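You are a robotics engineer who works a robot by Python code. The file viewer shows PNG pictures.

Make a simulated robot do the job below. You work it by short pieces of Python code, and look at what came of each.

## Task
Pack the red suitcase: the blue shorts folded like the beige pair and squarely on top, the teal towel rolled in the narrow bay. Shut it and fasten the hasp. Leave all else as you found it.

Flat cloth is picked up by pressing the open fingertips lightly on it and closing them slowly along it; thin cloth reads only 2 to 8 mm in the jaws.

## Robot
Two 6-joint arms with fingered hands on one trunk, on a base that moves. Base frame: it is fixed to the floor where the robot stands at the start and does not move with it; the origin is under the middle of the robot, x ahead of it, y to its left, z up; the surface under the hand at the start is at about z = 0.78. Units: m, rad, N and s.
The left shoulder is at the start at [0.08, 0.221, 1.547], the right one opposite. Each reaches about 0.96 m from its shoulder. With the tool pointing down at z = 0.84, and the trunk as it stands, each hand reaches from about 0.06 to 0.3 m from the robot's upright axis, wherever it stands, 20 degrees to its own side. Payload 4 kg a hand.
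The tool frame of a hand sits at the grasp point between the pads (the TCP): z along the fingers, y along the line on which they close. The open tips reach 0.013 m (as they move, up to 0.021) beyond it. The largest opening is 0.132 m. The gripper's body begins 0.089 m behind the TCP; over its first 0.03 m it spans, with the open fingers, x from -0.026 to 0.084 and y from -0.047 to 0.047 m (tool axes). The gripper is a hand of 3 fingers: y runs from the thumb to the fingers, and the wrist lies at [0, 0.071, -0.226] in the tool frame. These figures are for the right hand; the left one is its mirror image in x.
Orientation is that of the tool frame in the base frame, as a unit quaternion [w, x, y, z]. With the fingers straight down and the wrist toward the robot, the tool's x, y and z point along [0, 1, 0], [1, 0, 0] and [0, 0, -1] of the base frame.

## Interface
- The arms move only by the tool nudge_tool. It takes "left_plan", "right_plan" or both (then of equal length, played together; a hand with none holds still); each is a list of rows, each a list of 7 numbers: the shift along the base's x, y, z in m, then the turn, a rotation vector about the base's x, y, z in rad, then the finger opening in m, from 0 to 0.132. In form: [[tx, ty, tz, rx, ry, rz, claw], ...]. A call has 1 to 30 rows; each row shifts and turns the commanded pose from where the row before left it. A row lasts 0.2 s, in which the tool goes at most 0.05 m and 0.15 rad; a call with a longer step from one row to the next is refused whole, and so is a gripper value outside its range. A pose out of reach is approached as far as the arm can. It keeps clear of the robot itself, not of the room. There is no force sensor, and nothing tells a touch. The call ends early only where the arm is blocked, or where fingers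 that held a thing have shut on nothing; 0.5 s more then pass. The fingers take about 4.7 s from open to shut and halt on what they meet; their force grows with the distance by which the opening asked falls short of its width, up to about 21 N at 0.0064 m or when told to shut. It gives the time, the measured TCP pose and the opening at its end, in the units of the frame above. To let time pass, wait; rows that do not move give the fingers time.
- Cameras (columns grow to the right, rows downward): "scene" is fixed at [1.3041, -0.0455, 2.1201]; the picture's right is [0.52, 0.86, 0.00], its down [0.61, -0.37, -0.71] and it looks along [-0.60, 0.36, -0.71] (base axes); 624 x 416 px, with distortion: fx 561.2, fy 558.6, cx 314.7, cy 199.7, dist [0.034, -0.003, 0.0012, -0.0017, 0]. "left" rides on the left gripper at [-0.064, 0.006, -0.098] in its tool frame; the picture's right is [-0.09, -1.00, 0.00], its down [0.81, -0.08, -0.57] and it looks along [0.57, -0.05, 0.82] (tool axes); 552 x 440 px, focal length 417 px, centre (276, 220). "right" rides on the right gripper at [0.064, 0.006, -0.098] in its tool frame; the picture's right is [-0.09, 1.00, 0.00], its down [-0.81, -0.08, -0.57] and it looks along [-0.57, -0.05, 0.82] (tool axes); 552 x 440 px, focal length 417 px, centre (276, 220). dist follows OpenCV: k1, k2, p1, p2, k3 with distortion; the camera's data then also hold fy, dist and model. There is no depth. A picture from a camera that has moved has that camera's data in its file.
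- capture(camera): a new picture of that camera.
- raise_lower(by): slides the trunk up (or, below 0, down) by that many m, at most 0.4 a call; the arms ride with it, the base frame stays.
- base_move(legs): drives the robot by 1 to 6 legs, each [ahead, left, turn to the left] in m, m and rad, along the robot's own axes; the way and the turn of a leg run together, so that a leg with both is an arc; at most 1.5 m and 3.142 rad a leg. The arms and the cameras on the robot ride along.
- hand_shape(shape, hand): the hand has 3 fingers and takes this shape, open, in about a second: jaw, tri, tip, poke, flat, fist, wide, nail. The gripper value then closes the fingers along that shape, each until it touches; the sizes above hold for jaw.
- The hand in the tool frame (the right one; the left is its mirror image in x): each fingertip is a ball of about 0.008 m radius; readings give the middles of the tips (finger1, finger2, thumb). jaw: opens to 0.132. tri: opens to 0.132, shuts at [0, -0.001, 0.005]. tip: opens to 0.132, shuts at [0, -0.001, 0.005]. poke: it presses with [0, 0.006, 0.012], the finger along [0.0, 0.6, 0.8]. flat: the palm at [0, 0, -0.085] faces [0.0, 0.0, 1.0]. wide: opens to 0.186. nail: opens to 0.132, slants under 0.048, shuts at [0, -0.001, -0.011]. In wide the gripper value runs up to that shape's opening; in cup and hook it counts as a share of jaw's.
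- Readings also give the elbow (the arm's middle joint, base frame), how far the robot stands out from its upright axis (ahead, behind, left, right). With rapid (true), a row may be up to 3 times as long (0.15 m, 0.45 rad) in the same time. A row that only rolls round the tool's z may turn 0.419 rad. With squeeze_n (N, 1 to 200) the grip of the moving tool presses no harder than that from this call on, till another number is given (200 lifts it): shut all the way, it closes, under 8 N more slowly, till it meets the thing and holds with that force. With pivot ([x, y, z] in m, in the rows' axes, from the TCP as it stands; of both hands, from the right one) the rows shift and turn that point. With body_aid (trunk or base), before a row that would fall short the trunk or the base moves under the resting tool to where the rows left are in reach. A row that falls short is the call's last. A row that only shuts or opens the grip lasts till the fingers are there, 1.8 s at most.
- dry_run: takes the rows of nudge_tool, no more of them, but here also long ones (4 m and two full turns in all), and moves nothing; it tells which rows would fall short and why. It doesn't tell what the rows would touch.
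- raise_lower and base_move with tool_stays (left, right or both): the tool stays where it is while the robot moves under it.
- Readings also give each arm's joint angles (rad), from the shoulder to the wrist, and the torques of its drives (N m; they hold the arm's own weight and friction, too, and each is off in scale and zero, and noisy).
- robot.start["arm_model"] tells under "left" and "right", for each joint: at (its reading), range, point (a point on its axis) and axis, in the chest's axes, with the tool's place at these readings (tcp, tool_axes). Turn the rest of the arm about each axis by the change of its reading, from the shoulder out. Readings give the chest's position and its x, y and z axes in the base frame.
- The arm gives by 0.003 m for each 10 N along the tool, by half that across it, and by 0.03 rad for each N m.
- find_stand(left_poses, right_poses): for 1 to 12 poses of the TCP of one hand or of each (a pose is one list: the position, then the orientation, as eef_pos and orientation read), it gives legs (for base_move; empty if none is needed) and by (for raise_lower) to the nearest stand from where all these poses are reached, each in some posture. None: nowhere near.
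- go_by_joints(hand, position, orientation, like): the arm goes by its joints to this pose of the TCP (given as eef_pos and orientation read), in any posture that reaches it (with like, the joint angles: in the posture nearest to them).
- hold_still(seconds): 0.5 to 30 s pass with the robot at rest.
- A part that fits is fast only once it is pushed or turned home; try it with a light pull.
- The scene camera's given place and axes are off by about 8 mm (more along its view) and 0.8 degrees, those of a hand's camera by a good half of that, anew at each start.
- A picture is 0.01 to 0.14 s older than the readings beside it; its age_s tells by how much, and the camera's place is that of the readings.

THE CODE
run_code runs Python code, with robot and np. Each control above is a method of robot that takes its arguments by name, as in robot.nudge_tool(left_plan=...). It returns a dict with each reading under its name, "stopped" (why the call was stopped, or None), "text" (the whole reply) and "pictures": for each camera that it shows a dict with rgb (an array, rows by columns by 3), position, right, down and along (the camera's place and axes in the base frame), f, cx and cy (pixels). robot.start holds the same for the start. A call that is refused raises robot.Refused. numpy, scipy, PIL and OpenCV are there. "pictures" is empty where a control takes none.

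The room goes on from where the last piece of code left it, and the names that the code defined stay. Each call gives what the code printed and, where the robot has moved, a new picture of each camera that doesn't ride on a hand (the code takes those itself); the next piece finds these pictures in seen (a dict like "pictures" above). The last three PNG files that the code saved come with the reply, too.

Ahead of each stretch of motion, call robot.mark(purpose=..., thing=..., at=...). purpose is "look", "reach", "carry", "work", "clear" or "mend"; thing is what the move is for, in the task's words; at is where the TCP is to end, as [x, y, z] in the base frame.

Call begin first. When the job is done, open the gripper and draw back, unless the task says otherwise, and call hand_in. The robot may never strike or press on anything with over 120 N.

Request:
begin()

```text
The code runs in /workdir/runs/start0.
t: 0.0
left_eef_pos: [0.5312, 0.3428, 0.8789]
left_orientation: [-0.001, 0.707, 0.707, -0.001]
left_finger_gap: 0.132
left_shape: jaw
left_fingertips: [[-0.0117, 0.0741, 0.0046], [0.0119, 0.0739, 0.0041], [-0.0006, -0.0751, 0.0046]]
left_joint angles: [0.23, 0.503, 0.0, 0.791, -0.159, -1.972, -0.241]
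left_joint torques: [-0.29, 17.5, 0.44, 5.66, -0.19, -0.45, -0.01]
left_elbow: [0.288, 0.27, 1.237]
right_eef_pos: [0.6029, -0.1214, 0.9442]
right_orientation: [0.001, 0.707, 0.707, -0.001]
right_finger_gap: 0.132
right_shape: jaw
right_fingertips: [[0.0123, 0.0741, 0.0049], [-0.0111, 0.074, 0.0053], [-0.0004, -0.0756, 0.0044]]
right_joint angles: [-0.166, 0.714, 0.0, 0.623, 0.117, -2.023, 0.18]
right_joint torques: [-0.95, 18.75, 1.71, 7.38, 0.35, -0.75, -0.08]
right_elbow: [0.35, -0.175, 1.288]
trunk travel left (down, up): [-0.799, 0.041]
robot x, y, heading: [0.0037, -0.0005, 0.001]
stands out: [0.73, 0.29, 0.39, 0.3]
chest position: [0.0052, 0.0009, 1.5469]
chest axes: [[1.0, 0.0, -0.0033], [0.0, 1.0, -0.0006], [0.0033, 0.0006, 1.0]]
at 0 s; pictures: scene
```

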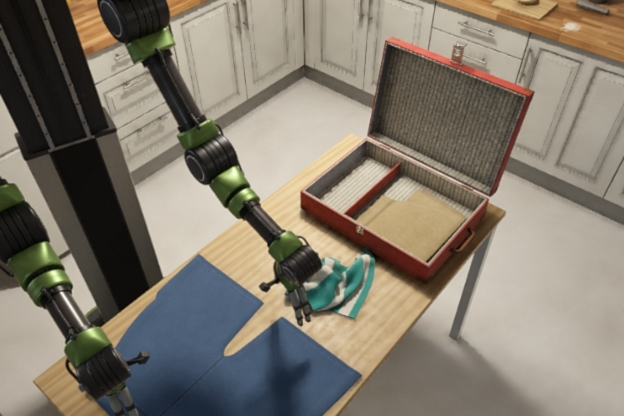

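```python
from PIL import Image
import cv2, json
print(robot.start.keys())
print(robot.start['arm_model'])
P={}
for c in ['scene','left','right']:
    r=robot.capture(camera=c)
    p=r['pictures'][c]; P[c]=p
    print(c,{k:v for k,v in p.items() if k!='rgb'})
    im=Image.fromarray(p['rgb']); s=3 if c=='scene' else 2
    im.resize((im.width*s,im.height*s),Image.LANCZOS).save(f'{c}.png')
print(r['text'])
```

```text
dict_keys(['stopped', 'text', 't', 'left_eef_pos', 'left_orientation', 'left_finger_gap', 'left_shape', 'left_fingertips', 'left_joint angles', 'left_joint torques', 'left_elbow', 'right_eef_pos', 'right_orientation', 'right_finger_gap', 'right_shape', 'right_fingertips', 'right_joint angles', 'right_joint torques', 'right_elbow', 'trunk travel left (down, up)', 'robot x, y, heading', 'stands out', 'chest position', 'chest axes', 'pictures', 'arm_model'])
{'left': {'at': [0.23021, 0.503, 0.0, 0.79063, -0.15935, -1.9724, -0.24051], 'range': [[-1.8675, 1.8675], [-1.15192, 2.16421], [0.0, 0.0], [0.03491, 2.56563], [-2.86234, 2.86234], [-2.00713, 2.00713], [-3.00197, 3.00197]], 'point': [[0.0745, 0.2198, 0.1041], [0.0748, 0.2199, 0.0005], [0.128, 0.2323, -0.0979], [0.2843, 0.2689, -0.309], [0.3769, 0.2906, -0.3751], [0.5949, 0.3417, -0.438], [0.5501, 0.3417, -0.4918]], 'axis': [[-0.0033, -0.0006, 1.0], [0.2282, -0.9736, 0.0002], [0.0, 0.0, 0.0], [0.2282, -0.9736, 0.0002], [-0.9374, -0.2196, 0.2703], [0.1835, -0.9711, -0.1526], [0.6389, -0.0002, 0.7693]], 'slides': [False, False, False, False, False, False, False], 'tcp': [0.5253, 0.3418, -0.6639], 'tool_axes': [[-0.0003, 1.0, 0.0005], [1.0, 0.0003, 0.0051], [0.0051, 0.0005, -1.0]]}, 'right': {'at': [-0.1665, 0.71367, 0.0, 0.62273, 0.11694, -2.02196, 0.17942], 'range': [[-1.8675, 1.8675], [-1.15192, 2.16421], [0.0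, 0.0], [0.03491, 2.56563], [-2.86234, 2.86234], [-2.00713, 2.00713], [-3.00197, 3.00197]], 'point': [[0.0745, -0.2218, 0.1039], [0.0748, -0.2217, 0.0003], [0.1477, -0.2095, -0.0845], [0.3461, -0.1762, -0.2574], [0.4426, -0.1599, -0.3194], [0.6658, -0.1224, -0.3726], [0.6212, -0.1225, -0.4266]], 'axis': [[0.0033, 0.0006, -1.0], [0.1657, -0.9862, 0.0], [0.0, 0.0, 0.0], [0.1657, -0.9862, 0.0], [0.96, 0.1613, -0.2288], [0.1382, -0.9839, -0.1137], [-0.6377, -0.0006, -0.7702]], 'slides': [False, False, False, False, False, False, False], 'tcp': [0.5966, -0.1225, -0.5987], 'tool_axes': [[-0.0008, 1.0, -0.0002], [1.0, 0.0008, 0.0066], [0.0066, -0.0001, -1.0]]}}
scene {'position': array([ 1.3041, -0.0455,  2.1201]), 'right': array([0.5162, 0.8565, 0.    ]), 'down': array([ 0.607 , -0.3659, -0.7055]), 'along': array([-0.6042,  0.3642, -0.7088]), 'f': 561.2, 'cx': 314.7, 'cy': 199.7, 'fy': 558.6, 'dist': array([ 0.034 , -0.003 ,  0.0012, -0.0017,  0.    ]), 'model': 'radial', 'age_s': 0.031}
left {'position': array([0.5374, 0.2785, 0.9765]), 'right': array([-0.9957, -0.0926,  0.001 ]), 'down': array([-0.0752,  0.8146,  0.575 ]), 'along': array([-0.054 ,  0.5724, -0.8182]), 'f': 417.2, 'cx': 276.0, 'cy': 220.0, 'age_s': 0.049}
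right {'position': array([ 0.609 , -0.0572,  1.0415]), 'right': array([ 9.958e-01, -9.230e-02,  8.000e-04]), 'down': array([-0.0759, -0.8141,  0.5757]), 'along': array([-0.0525, -0.5733, -0.8177]), 'f': 417.2, 'cx': 276.0, 'cy': 220.0, 'age_s': 0.03}
taken
at 0 s; pictures: scene.png, left.png, right.png
```

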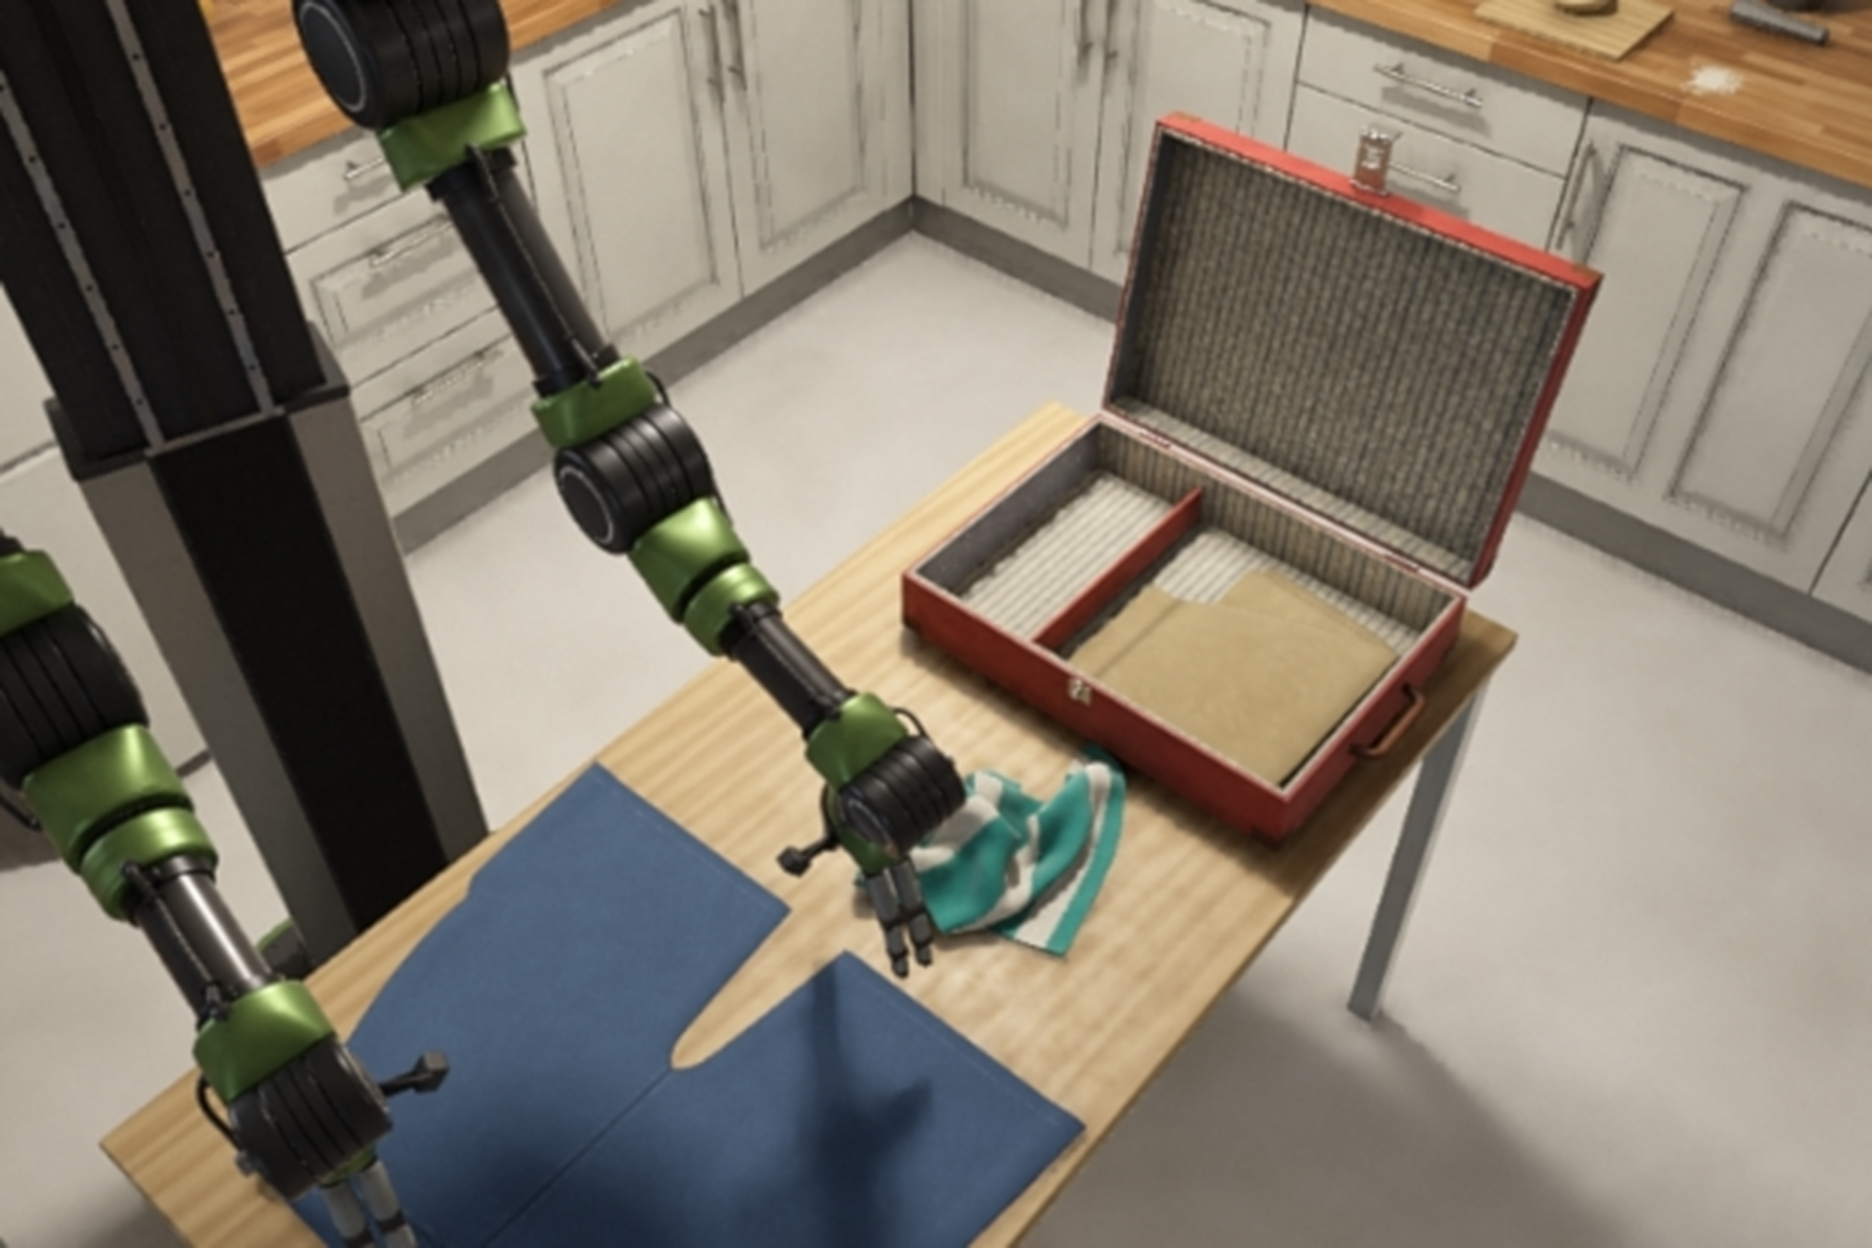

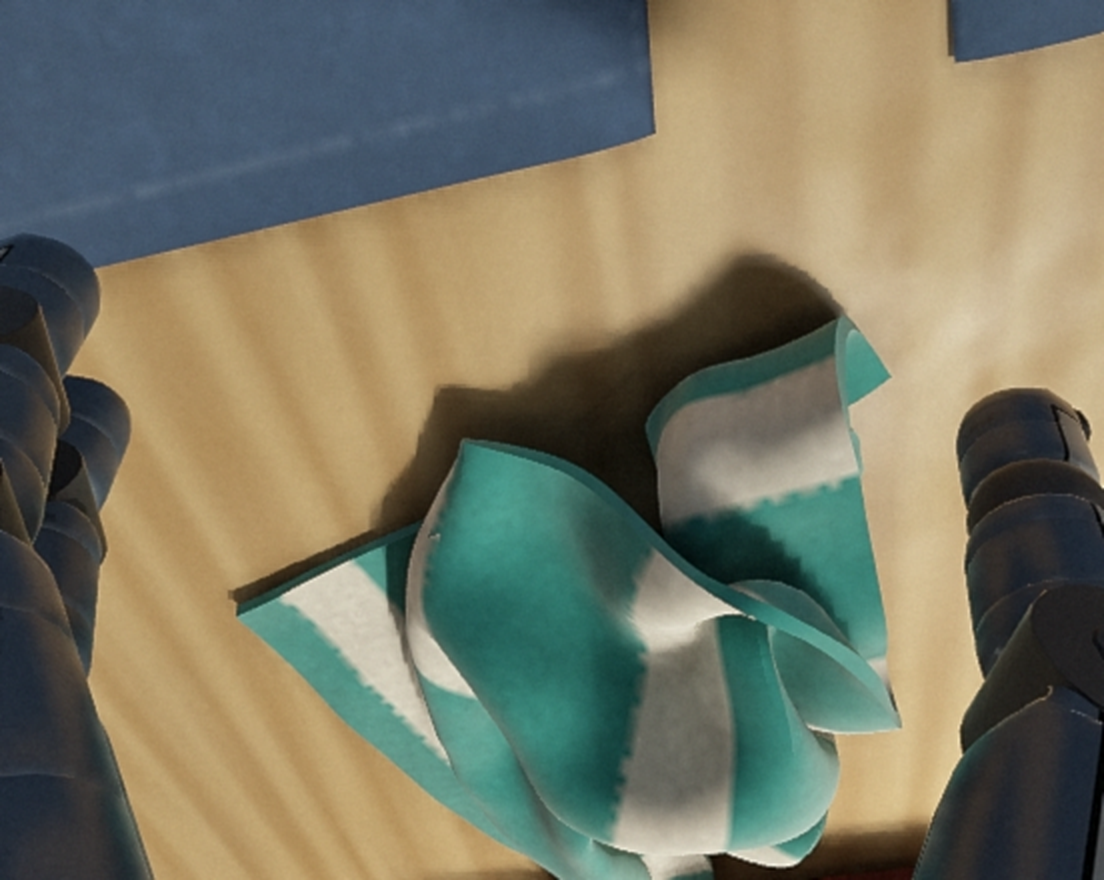

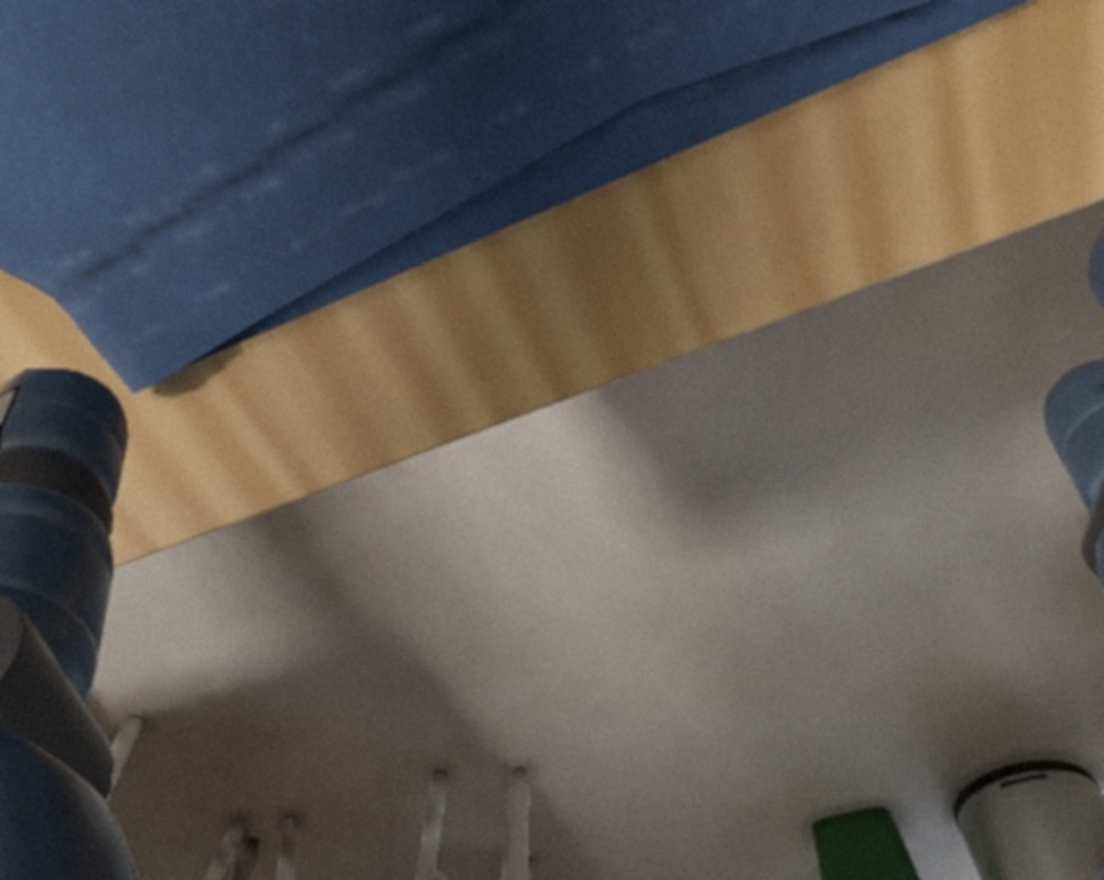

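```python
from PIL import ImageDraw
from scipy.spatial.transform import Rotation as Rot
def K_(p): return np.array([[p['f'],0,p['cx']],[0,p.get('fy',p['f']),p['cy']],[0,0,1.]])
def Rm(p): return np.array([p['right'],p['down'],p['along']],float)
def proj(p,X):
    X=np.atleast_2d(np.array(X,float))
    Xc=(X-p['position'])@Rm(p).T
    x=Xc[:,0]/Xc[:,2]; y=Xc[:,1]/Xc[:,2]
    if 'dist' in p:
        k1,k2,p1,p2,k3=p['dist']; r2=x*x+y*y
        g=1+k1*r2+k2*r2*r2+k3*r2**3
        x,y=x*g+2*p1*x*y+p2*(r2+2*x*x), y*g+p1*(r2+2*y*y)+2*p2*x*y
    u=p['f']*x+p['cx']; v=p.get('fy',p['f'])*y+p['cy']
    u[Xc[:,2]<=0]=-1e4
    return np.c_[u,v]
def ray(p,uv):
    uv=np.array(uv,float).reshape(-1,1,2)
    n=cv2.undistortPoints(uv,K_(p),np.array(p.get('dist',np.zeros(5)),float)).reshape(-1,2)
    d=np.c_[n,np.ones(len(n))]@Rm(p)
    return d/np.linalg.norm(d,axis=1,keepdims=True)
def bp(p,uv,z=0.78):
    d=ray(p,uv); t=(z-p['position'][2])/d[:,2]
    return p['position']+d*t[:,None]
def tri(obs):
    A=np.zeros((3,3));b=np.zeros(3)
    for p,uv in obs:
        d=ray(p,uv)[0];M=np.eye(3)-np.outer(d,d);A+=M;b+=M@p['position']
    X=np.linalg.solve(A,b)
    return X,[np.round(proj(p,X)[0]-np.array(uv),1).tolist() for p,uv in obs]
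def ortho(p,z=0.78,xr=(0.1,1.0),yr=(-0.4,1.1),res=0.001,name='ortho.png',grid=0.1,save=True):
    # picture: up = +x, left = +y
    xs=np.arange(xr[1],xr[0],-res); ys=np.arange(yr[1],yr[0],-res)
    Y,X=np.meshgrid(ys,xs)
    uv=proj(p,np.c_[X.ravel(),Y.ravel(),np.full(X.size,z)]).astype(np.float32).reshape(X.shape+(2,))
    im=cv2.remap(p['rgb'],uv[...,0],uv[...,1],cv2.INTER_CUBIC)
    I=Image.fromarray(im); d=ImageDraw.Draw(I,'RGBA')
    if grid:
        for x in np.arange(np.ceil(xr[0]/grid)*grid,xr[1],grid):
            r=(xr[1]-x)/res; d.line([(0,r),(I.width,r)],fill=(255,255,0,70)); d.text((2,r-11),f'x{x:.2f}',fill=(255,0,255,255))
        for y in np.arange(np.ceil(yr[0]/grid)*grid,yr[1],grid):
            c=(yr[1]-y)/res; d.line([(c,0),(c,I.height)],fill=(255,255,0,70)); d.text((c+2,2),f'y{y:.2f}',fill=(255,0,255,255))
    if save: I.save(name)
    return I
def crop(p,box,s=6,name='crop.png'):
    im=Image.fromarray(p['rgb']).crop(box); im=im.resize((im.width*s,im.height*s),Image.BICUBIC); im.save(name)
ortho(P['scene'],name='o_scene.png')
a=ortho(P['left'],xr=(0.2,0.9),yr=(-0.4,0.7),save=False); b=ortho(P['right'],xr=(0.2,0.9),yr=(-0.4,0.7),save=False)
A=np.array(a);B=np.array(b); Image.fromarray(np.maximum(A,B)).save('o_hands.png')
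crop(P['scene'],(290,20,550,290),5)
```

```text
at 0 s; pictures: o_scene.png, o_hands.png, crop.png
```

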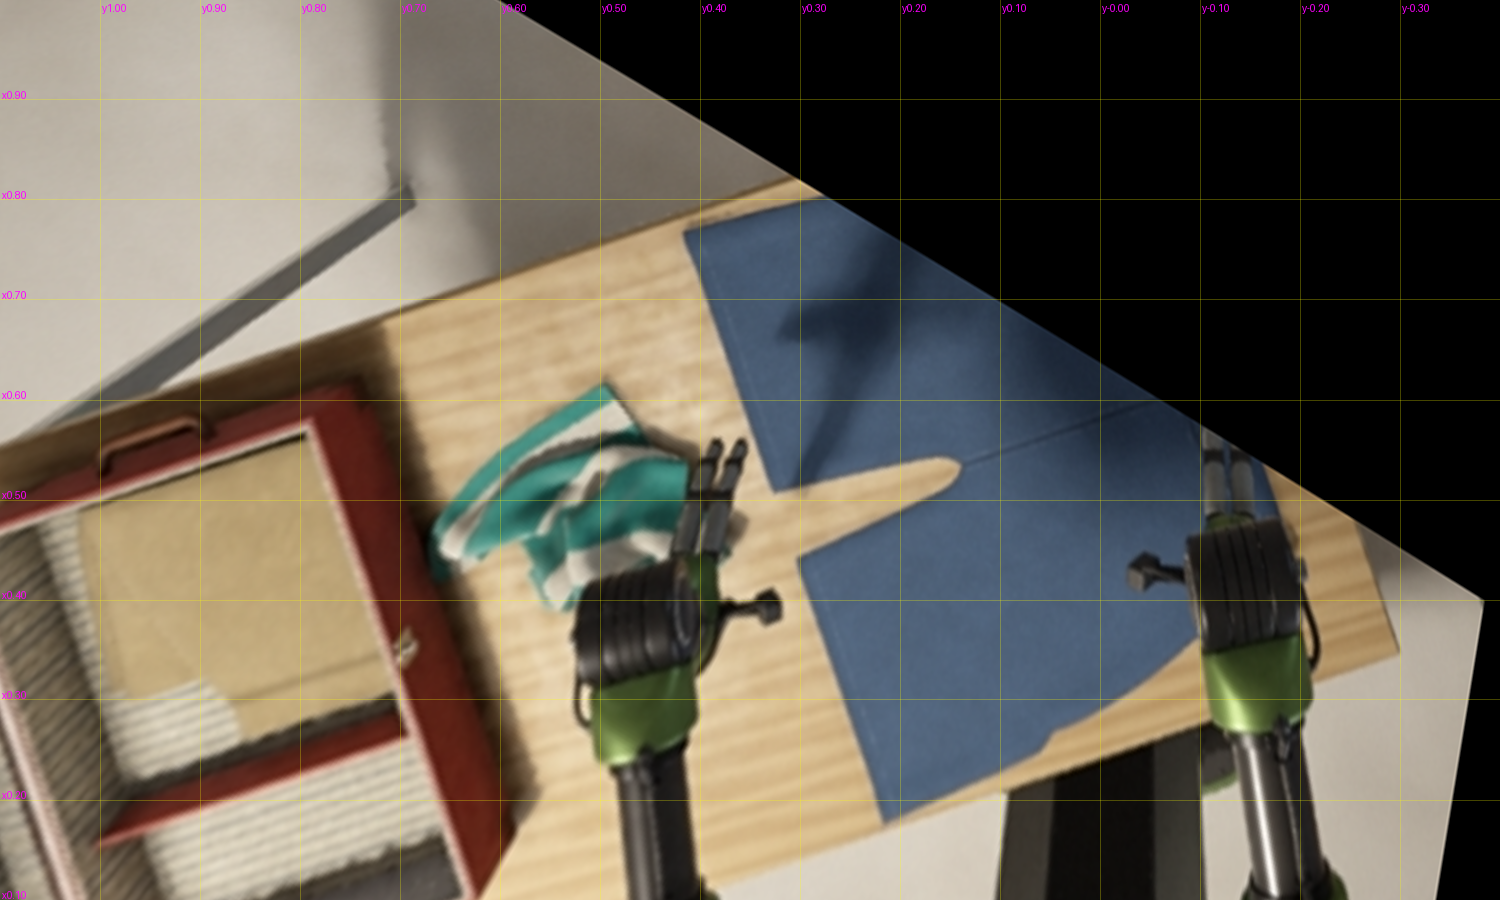

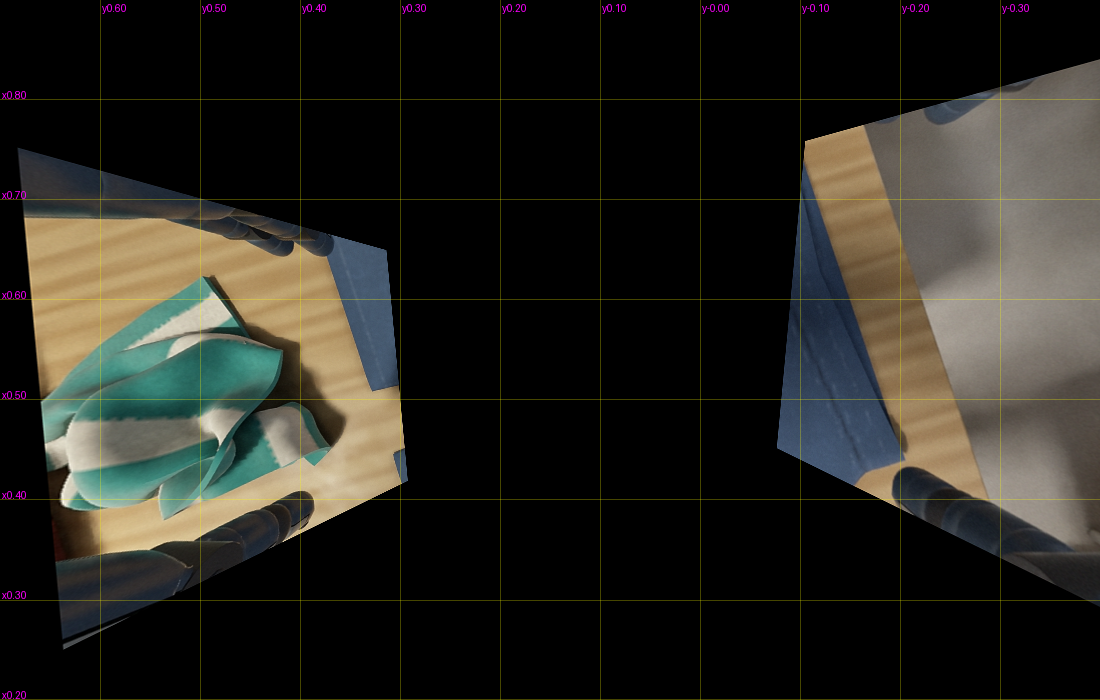

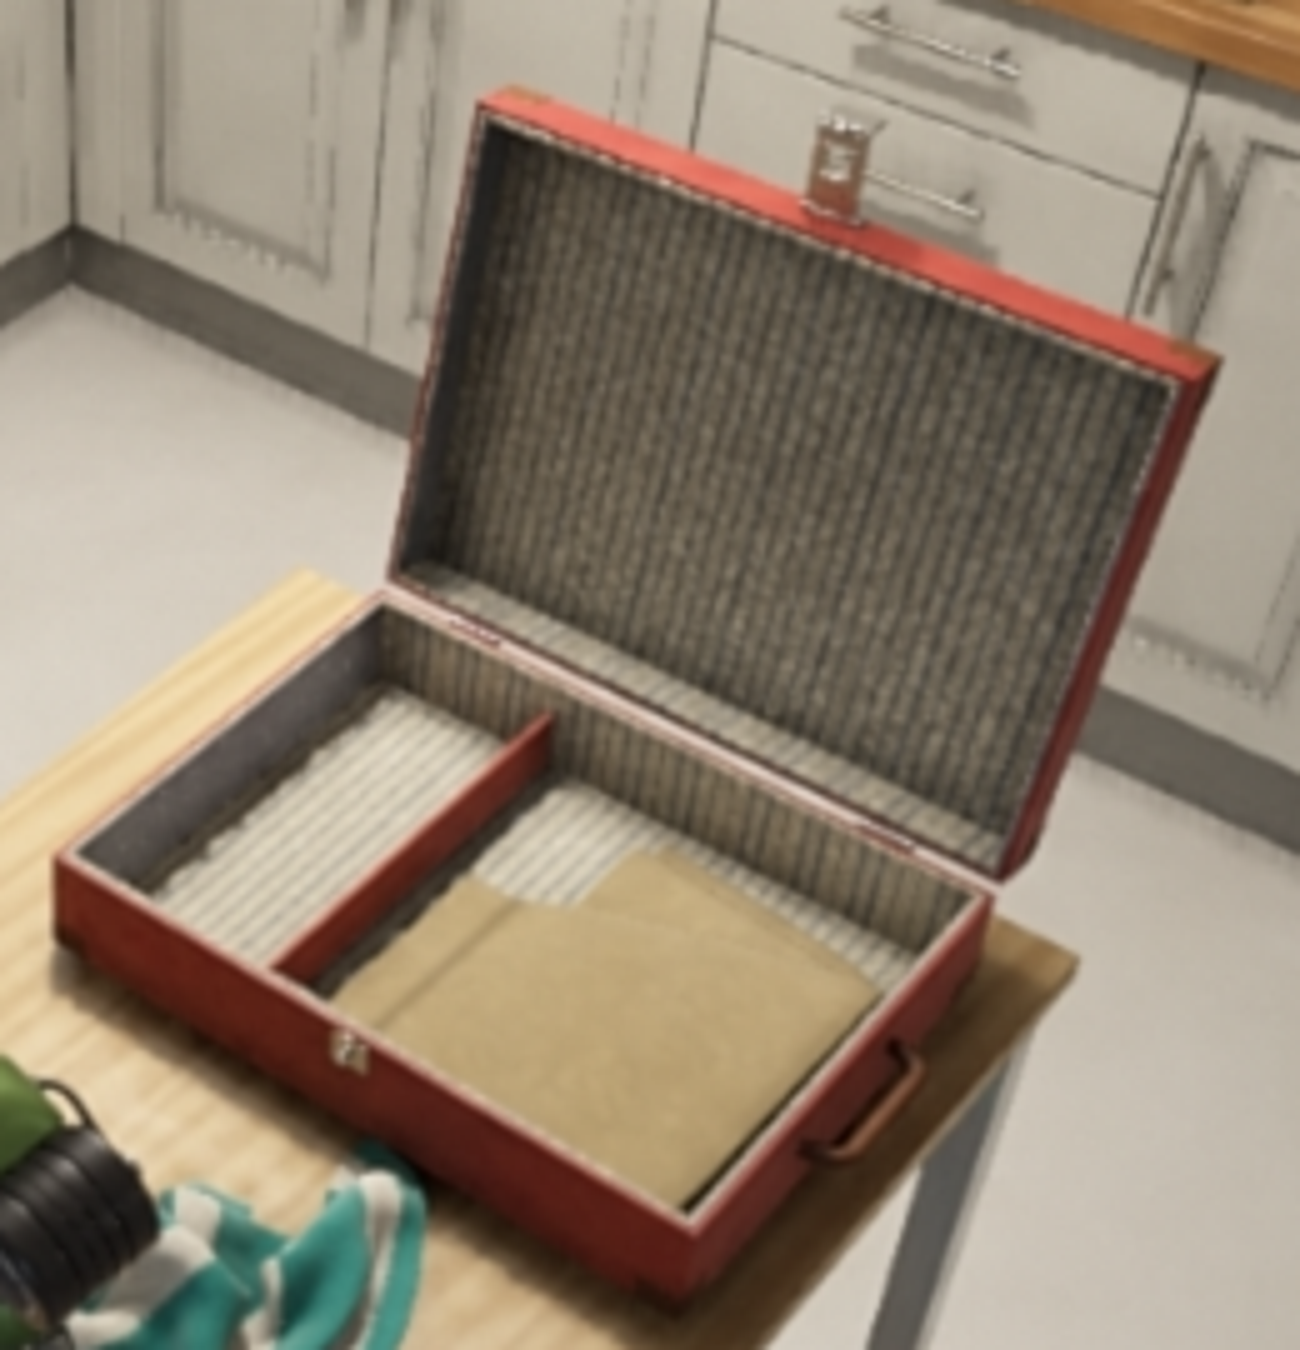

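```python
TH=np.radians(19.2)
U=np.array([np.cos(TH),np.sin(TH),0]);V=np.array([-np.sin(TH),np.cos(TH),0]);Z=np.array([0,0,1.])
RT=np.c_[U,V,Z]
def T2B(a): return np.array(a,float)@RT.T
def B2T(a): return np.array(a,float)@RT
def orthoT(p,z=0.78,ur=(0.15,0.95),vr=(-0.5,1.1),res=0.001,name='ortho.png',grid=0.1,save=True,gain=1.0):
    us=np.arange(ur[1],ur[0],-res); vs=np.arange(vr[1],vr[0],-res)
    Vv,Uu=np.meshgrid(vs,us)
    uv=proj(p,T2B(np.c_[Uu.ravel(),Vv.ravel(),np.full(Uu.size,z)])).astype(np.float32).reshape(Uu.shape+(2,))
    im=cv2.remap(p['rgb'],uv[...,0],uv[...,1],cv2.INTER_CUBIC)
    if gain!=1: im=np.clip(im.astype(float)*gain,0,255).astype(np.uint8)
    I=Image.fromarray(im); d=ImageDraw.Draw(I,'RGBA')
    if grid:
        for x in np.arange(np.ceil(ur[0]/grid)*grid,ur[1],grid):
            r=(ur[1]-x)/res; d.line([(0,r),(I.width,r)],fill=(255,255,0,60)); d.text((2,r-11),f'u{x:.2f}',fill=(255,0,255,255))
        for y in np.arange(np.ceil(vr[0]/grid)*grid,vr[1],grid):
            c=(vr[1]-y)/res; d.line([(c,0),(c,I.height)],fill=(255,255,0,60)); d.text((c+2,2),f'v{y:.2f}',fill=(255,0,255,255))
    if save: I.save(name)
    return I
orthoT(P['scene'],name='o_scene.png')
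# average several scene pictures for less grain
acc=np.mean([robot.capture(camera='scene')['pictures']['scene']['rgb'].astype(float) for i in range(8)],axis=0)
PS=dict(P['scene']); PS['rgb']=acc.astype(np.uint8)
I=orthoT(PS,z=0.795,ur=(0.3,0.85),vr=(0.45,0.95),res=0.0005,save=False,grid=0)
a=np.array(I).astype(float); g=a.mean(2); g=np.clip((g-130)*5,0,255).astype(np.uint8)
Image.fromarray(g).save('beige_c.png')
orthoT(PS,z=0.795,ur=(0.3,0.85),vr=(0.45,0.95),res=0.0005,name='beige.png',grid=0.05)
```

```text
at 0 s; pictures: o_scene.png, beige_c.png, beige.png
```

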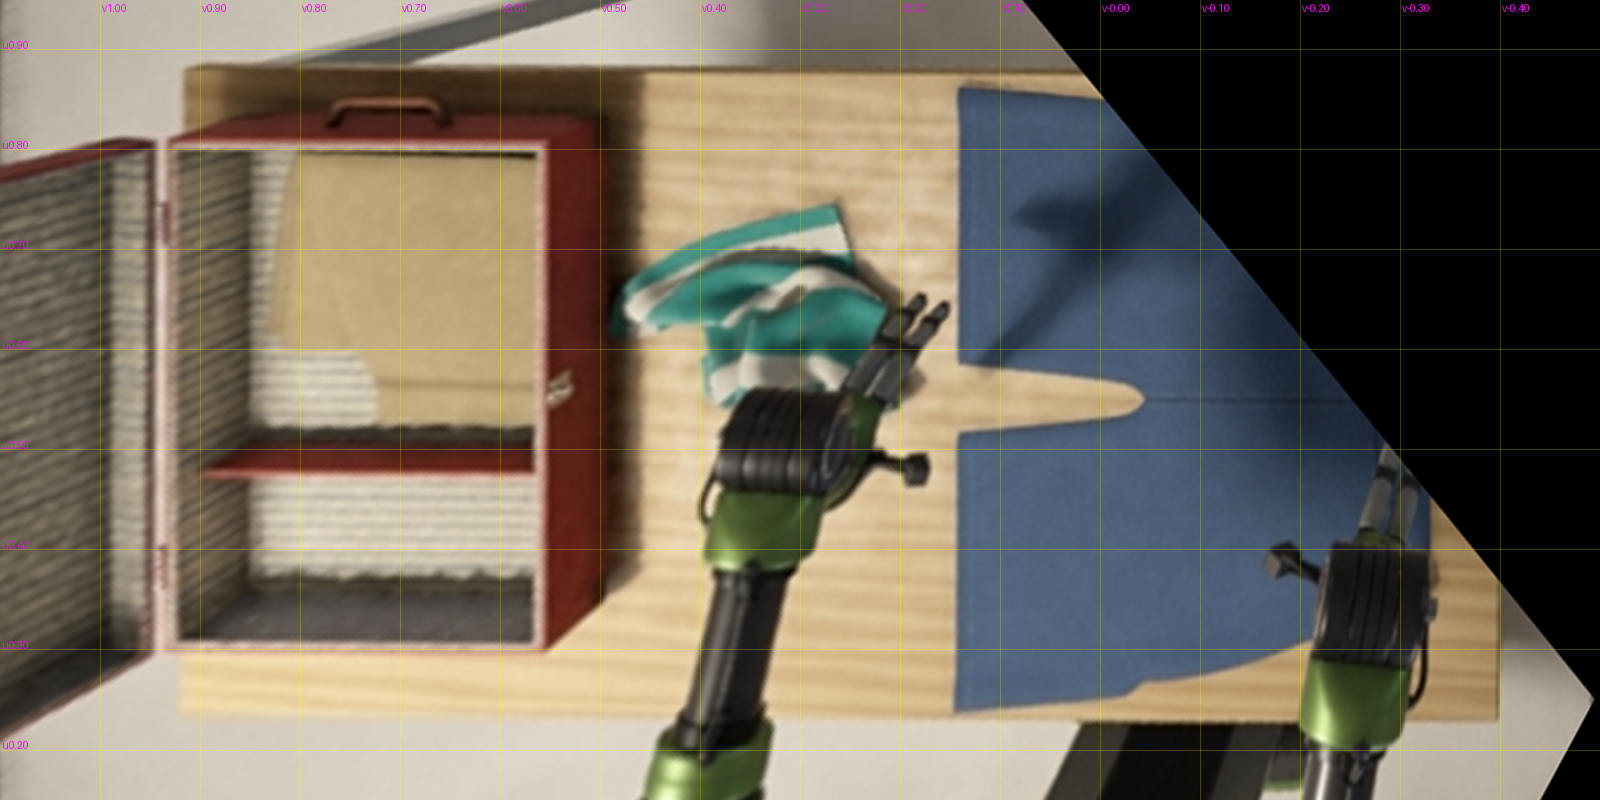

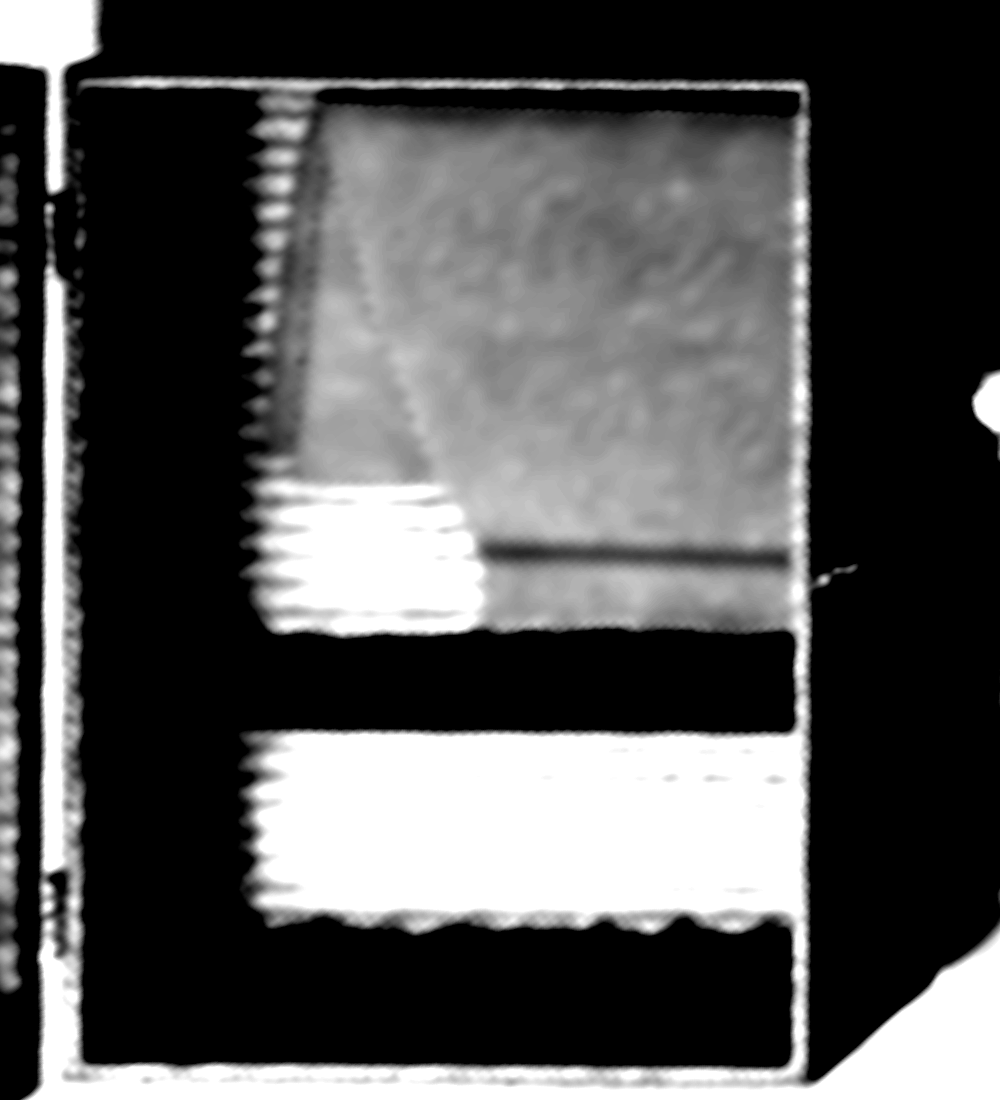

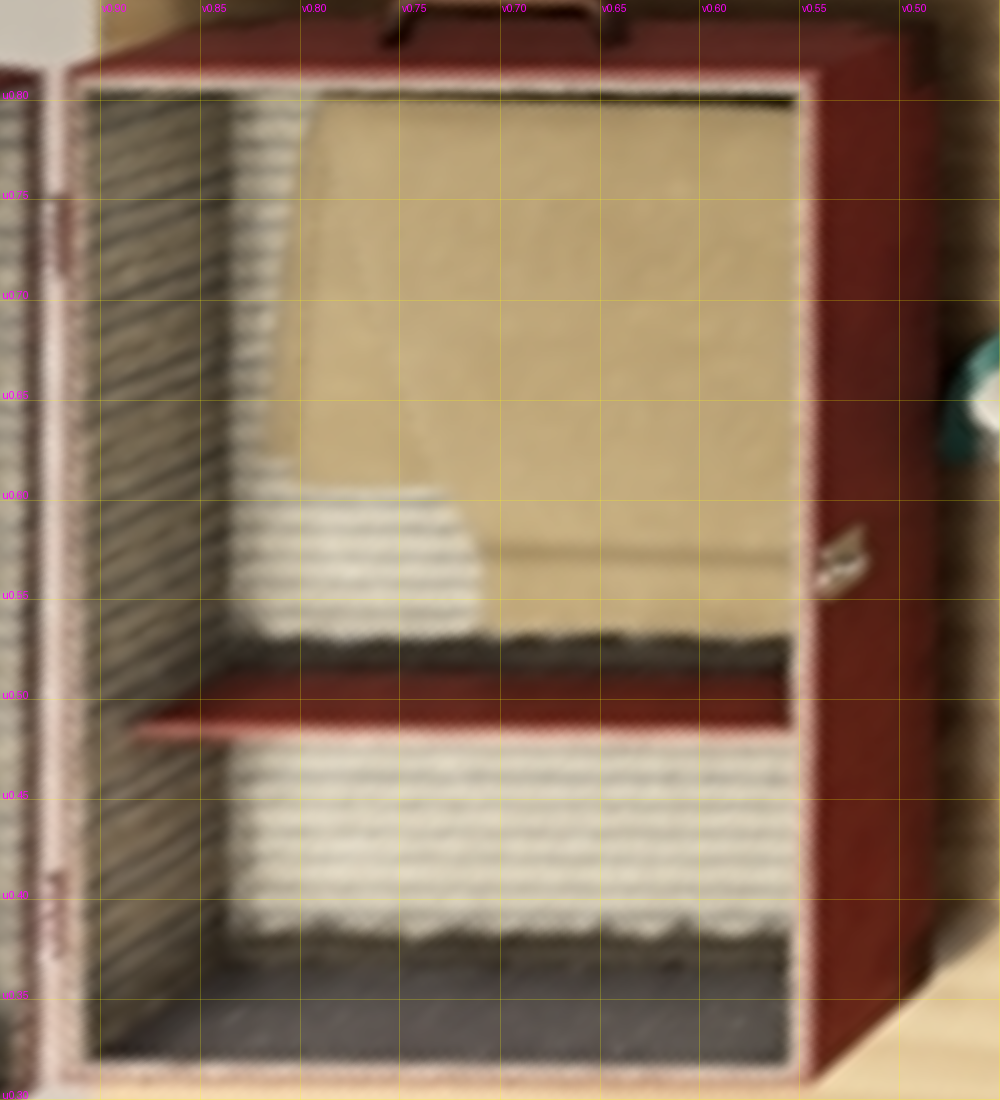

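```python
AM=robot.start['arm_model']
IDX=[0,1,3,4,5,6]
def rodr(a,t):
    a=np.asarray(a,float);a=a/np.linalg.norm(a);Kx=np.array([[0,-a[2],a[1]],[a[2],0,-a[0]],[-a[1],a[0],0]])
    return np.eye(3)+np.sin(t)*Kx+(1-np.cos(t))*Kx@Kx
ARM={}
for h in AM:
    m=AM[h]
    Rt=np.array(m['tool_axes']).T; u_,s_,v_=np.linalg.svd(Rt); Rt=u_@v_
    ARM[h]=dict(at=np.array(m['at'])[IDX],rng=np.array(m['range'])[IDX],pt=np.array(m['point'])[IDX],ax=np.array([np.array(m['axis'][i])/np.linalg.norm(m['axis'][i]) for i in IDX]),tcp=np.array(m['tcp']),R=Rt)
def fk(h,q):
    m=ARM[h];R=np.eye(3);t=np.zeros(3);pts=[];axs=[]
    for i in range(6):
        pts.append(R@m['pt'][i]+t);axs.append(R@m['ax'][i])
        Ri=rodr(m['ax'][i],q[i]-m['at'][i]); t=t+R@(m['pt'][i]-Ri@m['pt'][i]); R=R@Ri
    return R@m['tcp']+t,R@m['R'],np.array(pts),np.array(axs)
def ik(h,p,R,q0,it=60,lim=False):
    q=np.array(q0,float)
    for k in range(it):
        pp,RR,pts,axs=fk(h,q)
        e=np.r_[p-pp,0.3*Rot.from_matrix(R@RR.T).as_rotvec()]
        if np.linalg.norm(e)<2e-5: break
        J=np.r_[np.cross(axs,pp-pts).T,0.3*axs.T]
        dq=J.T@np.linalg.solve(J@J.T+1e-5*np.eye(6),e)
        q=q+dq*min(1,0.3/np.abs(dq).max())
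        if lim: q=np.clip(q,ARM[h]['rng'][:,0],ARM[h]['rng'][:,1])
    return q,np.linalg.norm(e)
def margin(h,q): 
    r=ARM[h]['rng'];return np.minimum(q-r[:,0],r[:,1]-q)
R0=np.array([[0,1,0],[1,0,0],[0,0,-1.]]).T
def Rz(d): return rodr([0,0,1],np.radians(d))
def Ry(d): return rodr([0,1,0],np.radians(d))
def Rx(d): return rodr([1,0,0],np.radians(d))
def ori(yaw=0,fwd=0,side=0):
    # in table axes; yaw 0: fingers far, thumb near. fwd>0: tool points toward +u. side>0: tool points toward +v
    return Rx(side)@Ry(-fwd)@Rz(yaw)@R0
def to_chest(pT,RTt,stand):
    # stand = (u,v,heading rel. table in deg, chest z)
    Rs=Rz(stand[2]); return Rs.T@(np.array(pT)-np.array([stand[0],stand[1],stand[3]]))+np.array([0,0,0.004]),Rs.T@RTt
def allik(h,pT,RTt,stand):
    p,R=to_chest(pT,RTt,stand); out=[]
    q,e=ik(h,p,R,ARM[h]['at'],it=80)
    if e>1e-3:
        q,e=ik(h,p,R,[0,0.5,0.8,1,-1,1],it=80)
        if e>1e-3: return []
    w=lambda a:(a+np.pi)%(2*np.pi)-np.pi
    q=w(q); q2=q.copy(); q2[3]+=np.pi;q2[4]*=-1;q2[5]+=np.pi; q2=w(q2)
    q2,e2=ik(h,p,R,q2)
    return sorted([q,w(q2)],key=lambda a:a[4])
for h in ['left','right']:
    print(h, 'wrist in tool', ARM[h]['R'].T@(ARM[h]['pt'][4]-ARM[h]['tcp']))
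stand=(0,-0.08,0,1.547)
np.set_printoptions(precision=3,suppress=True,linewidth=200)
for h,v in [('left',0.12),('right',-0.31)]:
  for yaw in [0,45,90,135,180,-135,-90,-45]:
    for u,f in [(0.26,30),(0.26,0),(0.55,0),(0.8,0),(0.8,-30)]:
        s=allik(h,[u,v,0.79],ori(yaw,f),stand)
        print(h,yaw,u,f,[ (np.round(q,2).tolist(),round(margin(h,q).min(),2)) for q in s[:1]])
```

```text
left wrist in tool [-8.19274433e-06  7.07511536e-02 -2.25542134e-01]
right wrist in tool [ 1.01527670e-05  7.06907687e-02 -2.25638372e-01]
left 0 0.26 30 [([-0.15, -0.54, 1.66, 0.03, -1.3, 0.14], np.float64(0.62))]
left 0 0.26 0 [([-0.08, -0.24, 1.45, 0.05, -1.91, 0.08], np.float64(0.1))]
left 0 0.55 0 []
left 0 0.8 0 []
left 0 0.8 -30 []
left 45 0.26 30 [([0.26, -0.56, 1.64, 0.48, -1.26, 0.21], np.float64(0.6))]
left 45 0.26 0 [([0.13, -0.29, 1.49, 0.41, -1.77, 0.62], np.float64(0.23))]
left 45 0.55 0 []
left 45 0.8 0 []
left 45 0.8 -30 []
left 90 0.26 30 [([0.62, -0.58, 1.55, 0.9, -1.24, 0.32], np.float64(0.57))]
left 90 0.26 0 [([0.27, -0.4, 1.57, 0.68, -1.43, 1.12], np.float64(0.58))]
left 90 0.55 0 [([0.11, 0.48, 0.53, 0.75, -1.21, 1.12], np.float64(0.49))]
left 90 0.8 0 []
left 90 0.8 -30 []
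left 135 0.26 30 [([0.83, -0.62, 1.46, 1.34, -1.13, 0.54], np.float64(0.53))]
left 135 0.26 0 [([0.22, -0.52, 1.64, 0.79, -0.87, 1.69], np.float64(0.63))]
left 135 0.55 0 [([0.07, 0.25, 0.9, 0.74, -0.8, 1.85], np.float64(0.87))]
left 135 0.8 0 []
left 135 0.8 -30 []
left 180 0.26 30 [([-1.15, -0.64, 1.42, -1.61, -1.03, -0.85], np.float64(0.52))]
left 180 0.26 0 [([-0.18, -0.57, 1.66, -0.28, -0.42, -2.75], np.float64(0.26))]
left 180 0.55 0 [([-0.05, 0.17, 1.0, -0.07, -0.48, -3.04], np.float64(-0.04))]
left 180 0.8 0 []
left 180 0.8 -30 []
left -135 0.26 30 [([-1.2, -0.56, 1.45, -1.12, -1.41, -0.49], np.float64(0.59))]
left -135 0.26 0 [([-0.48, -0.49, 1.62, -0.78, -1.05, -1.5], np.float64(0.66))]
left -135 0.55 0 [([-0.16, 0.26, 0.88, -0.77, -0.85, -1.76], np.float64(0.84))]
left -135 0.8 0 []
left -135 0.8 -30 []
left -90 0.26 30 [([-0.91, -0.52, 1.53, -0.78, -1.45, -0.19], np.float64(0.56))]
left -90 0.26 0 [([-0.46, -0.36, 1.55, -0.61, -1.55, -0.98], np.float64(0.46))]
left -90 0.55 0 [([-0.19, 0.53, 0.45, -0.73, -1.23, -1.04], np.float64(0.41))]
left -90 0.8 0 []
left -90 0.8 -30 []
left -45 0.26 30 [([-0.55, -0.52, 1.62, -0.4, -1.39, 0.03], np.float64(0.62))]
left -45 0.26 0 [([-0.29, -0.27, 1.48, -0.32, -1.83, -0.48], np.float64(0.17))]
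left -45 0.55 0 []
left -45 0.8 0 []
left -45 0.8 -30 []
right 0 0.26 30 [([0.06, -0.54, 1.66, -0.01, -1.3, -0.06], np.float64(0.61))]
right 0 0.26 0 [([0.03, -0.24, 1.45, -0.02, -1.91, -0.03], np.float64(0.09))]
right 0 0.55 0 []
right 0 0.8 0 []
right 0 0.8 -30 []
right 45 0.26 30 [([-0.35, -0.55, 1.63, -0.45, -1.3, -0.14], np.float64(0.6))]
right 45 0.26 0 [([-0.18, -0.28, 1.49, -0.39, -1.79, -0.58], np.float64(0.21))]
right 45 0.55 0 []
right 45 0.8 0 []
right 45 0.8 -30 []
right 90 0.26 30 [([-0.72, -0.57, 1.55, -0.86, -1.32, -0.28], np.float64(0.58))]
right 90 0.26 0 [([-0.33, -0.39, 1.56, -0.66, -1.47, -1.08], np.float64(0.54))]
right 90 0.55 0 [([-0.13, 0.49, 0.51, -0.74, -1.22, -1.1], np.float64(0.48))]
right 90 0.8 0 []
right 90 0.8 -30 []
right 135 0.26 30 [([-0.99, -0.61, 1.46, -1.25, -1.24, -0.52], np.float64(0.54))]
right 135 0.26 0 [([-0.3, -0.51, 1.63, -0.79, -0.93, -1.63], np.float64(0.64))]
right 135 0.55 0 [([-0.1, 0.25, 0.9, -0.75, -0.82, -1.82], np.float64(0.86))]
right 135 0.8 0 []
right 135 0.8 -30 []
right 180 0.26 30 [([0.75, -0.65, 1.42, 1.95, -0.76, 0.76], np.float64(0.5))]
right 180 0.26 0 [([0.08, -0.57, 1.66, 0.12, -0.4, 2.97], np.float64(0.03))]
right 180 0.55 0 [([0.02, 0.17, 1.01, 0.03, -0.48, 3.1], np.float64(-0.1))]
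right 180 0.8 0 []
right 180 0.8 -30 []
right -135 0.26 30 [([1.14, -0.58, 1.45, 1.16, -1.35, 0.5], np.float64(0.57))]
right -135 0.26 0 [([0.41, -0.5, 1.63, 0.79, -1.0, 1.54], np.float64(0.65))]
right -135 0.55 0 [([0.14, 0.26, 0.89, 0.76, -0.84, 1.79], np.float64(0.85))]
right -135 0.8 0 []
right -135 0.8 -30 []
right -90 0.26 30 [([0.84, -0.54, 1.54, 0.81, -1.4, 0.22], np.float64(0.61))]
right -90 0.26 0 [([0.41, -0.37, 1.55, 0.63, -1.52, 1.02], np.float64(0.49))]
right -90 0.55 0 [([0.17, 0.51, 0.48, 0.74, -1.23, 1.07], np.float64(0.45))]
right -90 0.8 0 []
right -90 0.8 -30 []
right -45 0.26 30 [([0.48, -0.53, 1.63, 0.42, -1.35, 0.04], np.float64(0.62))]
right -45 0.26 0 [([0.25, -0.28, 1.48, 0.35, -1.82, 0.52], np.float64(0.19))]
right -45 0.55 0 []
right -45 0.8 0 []
right -45 0.8 -30 []
at 0 s; pictures: none, as the robot has not moved
```

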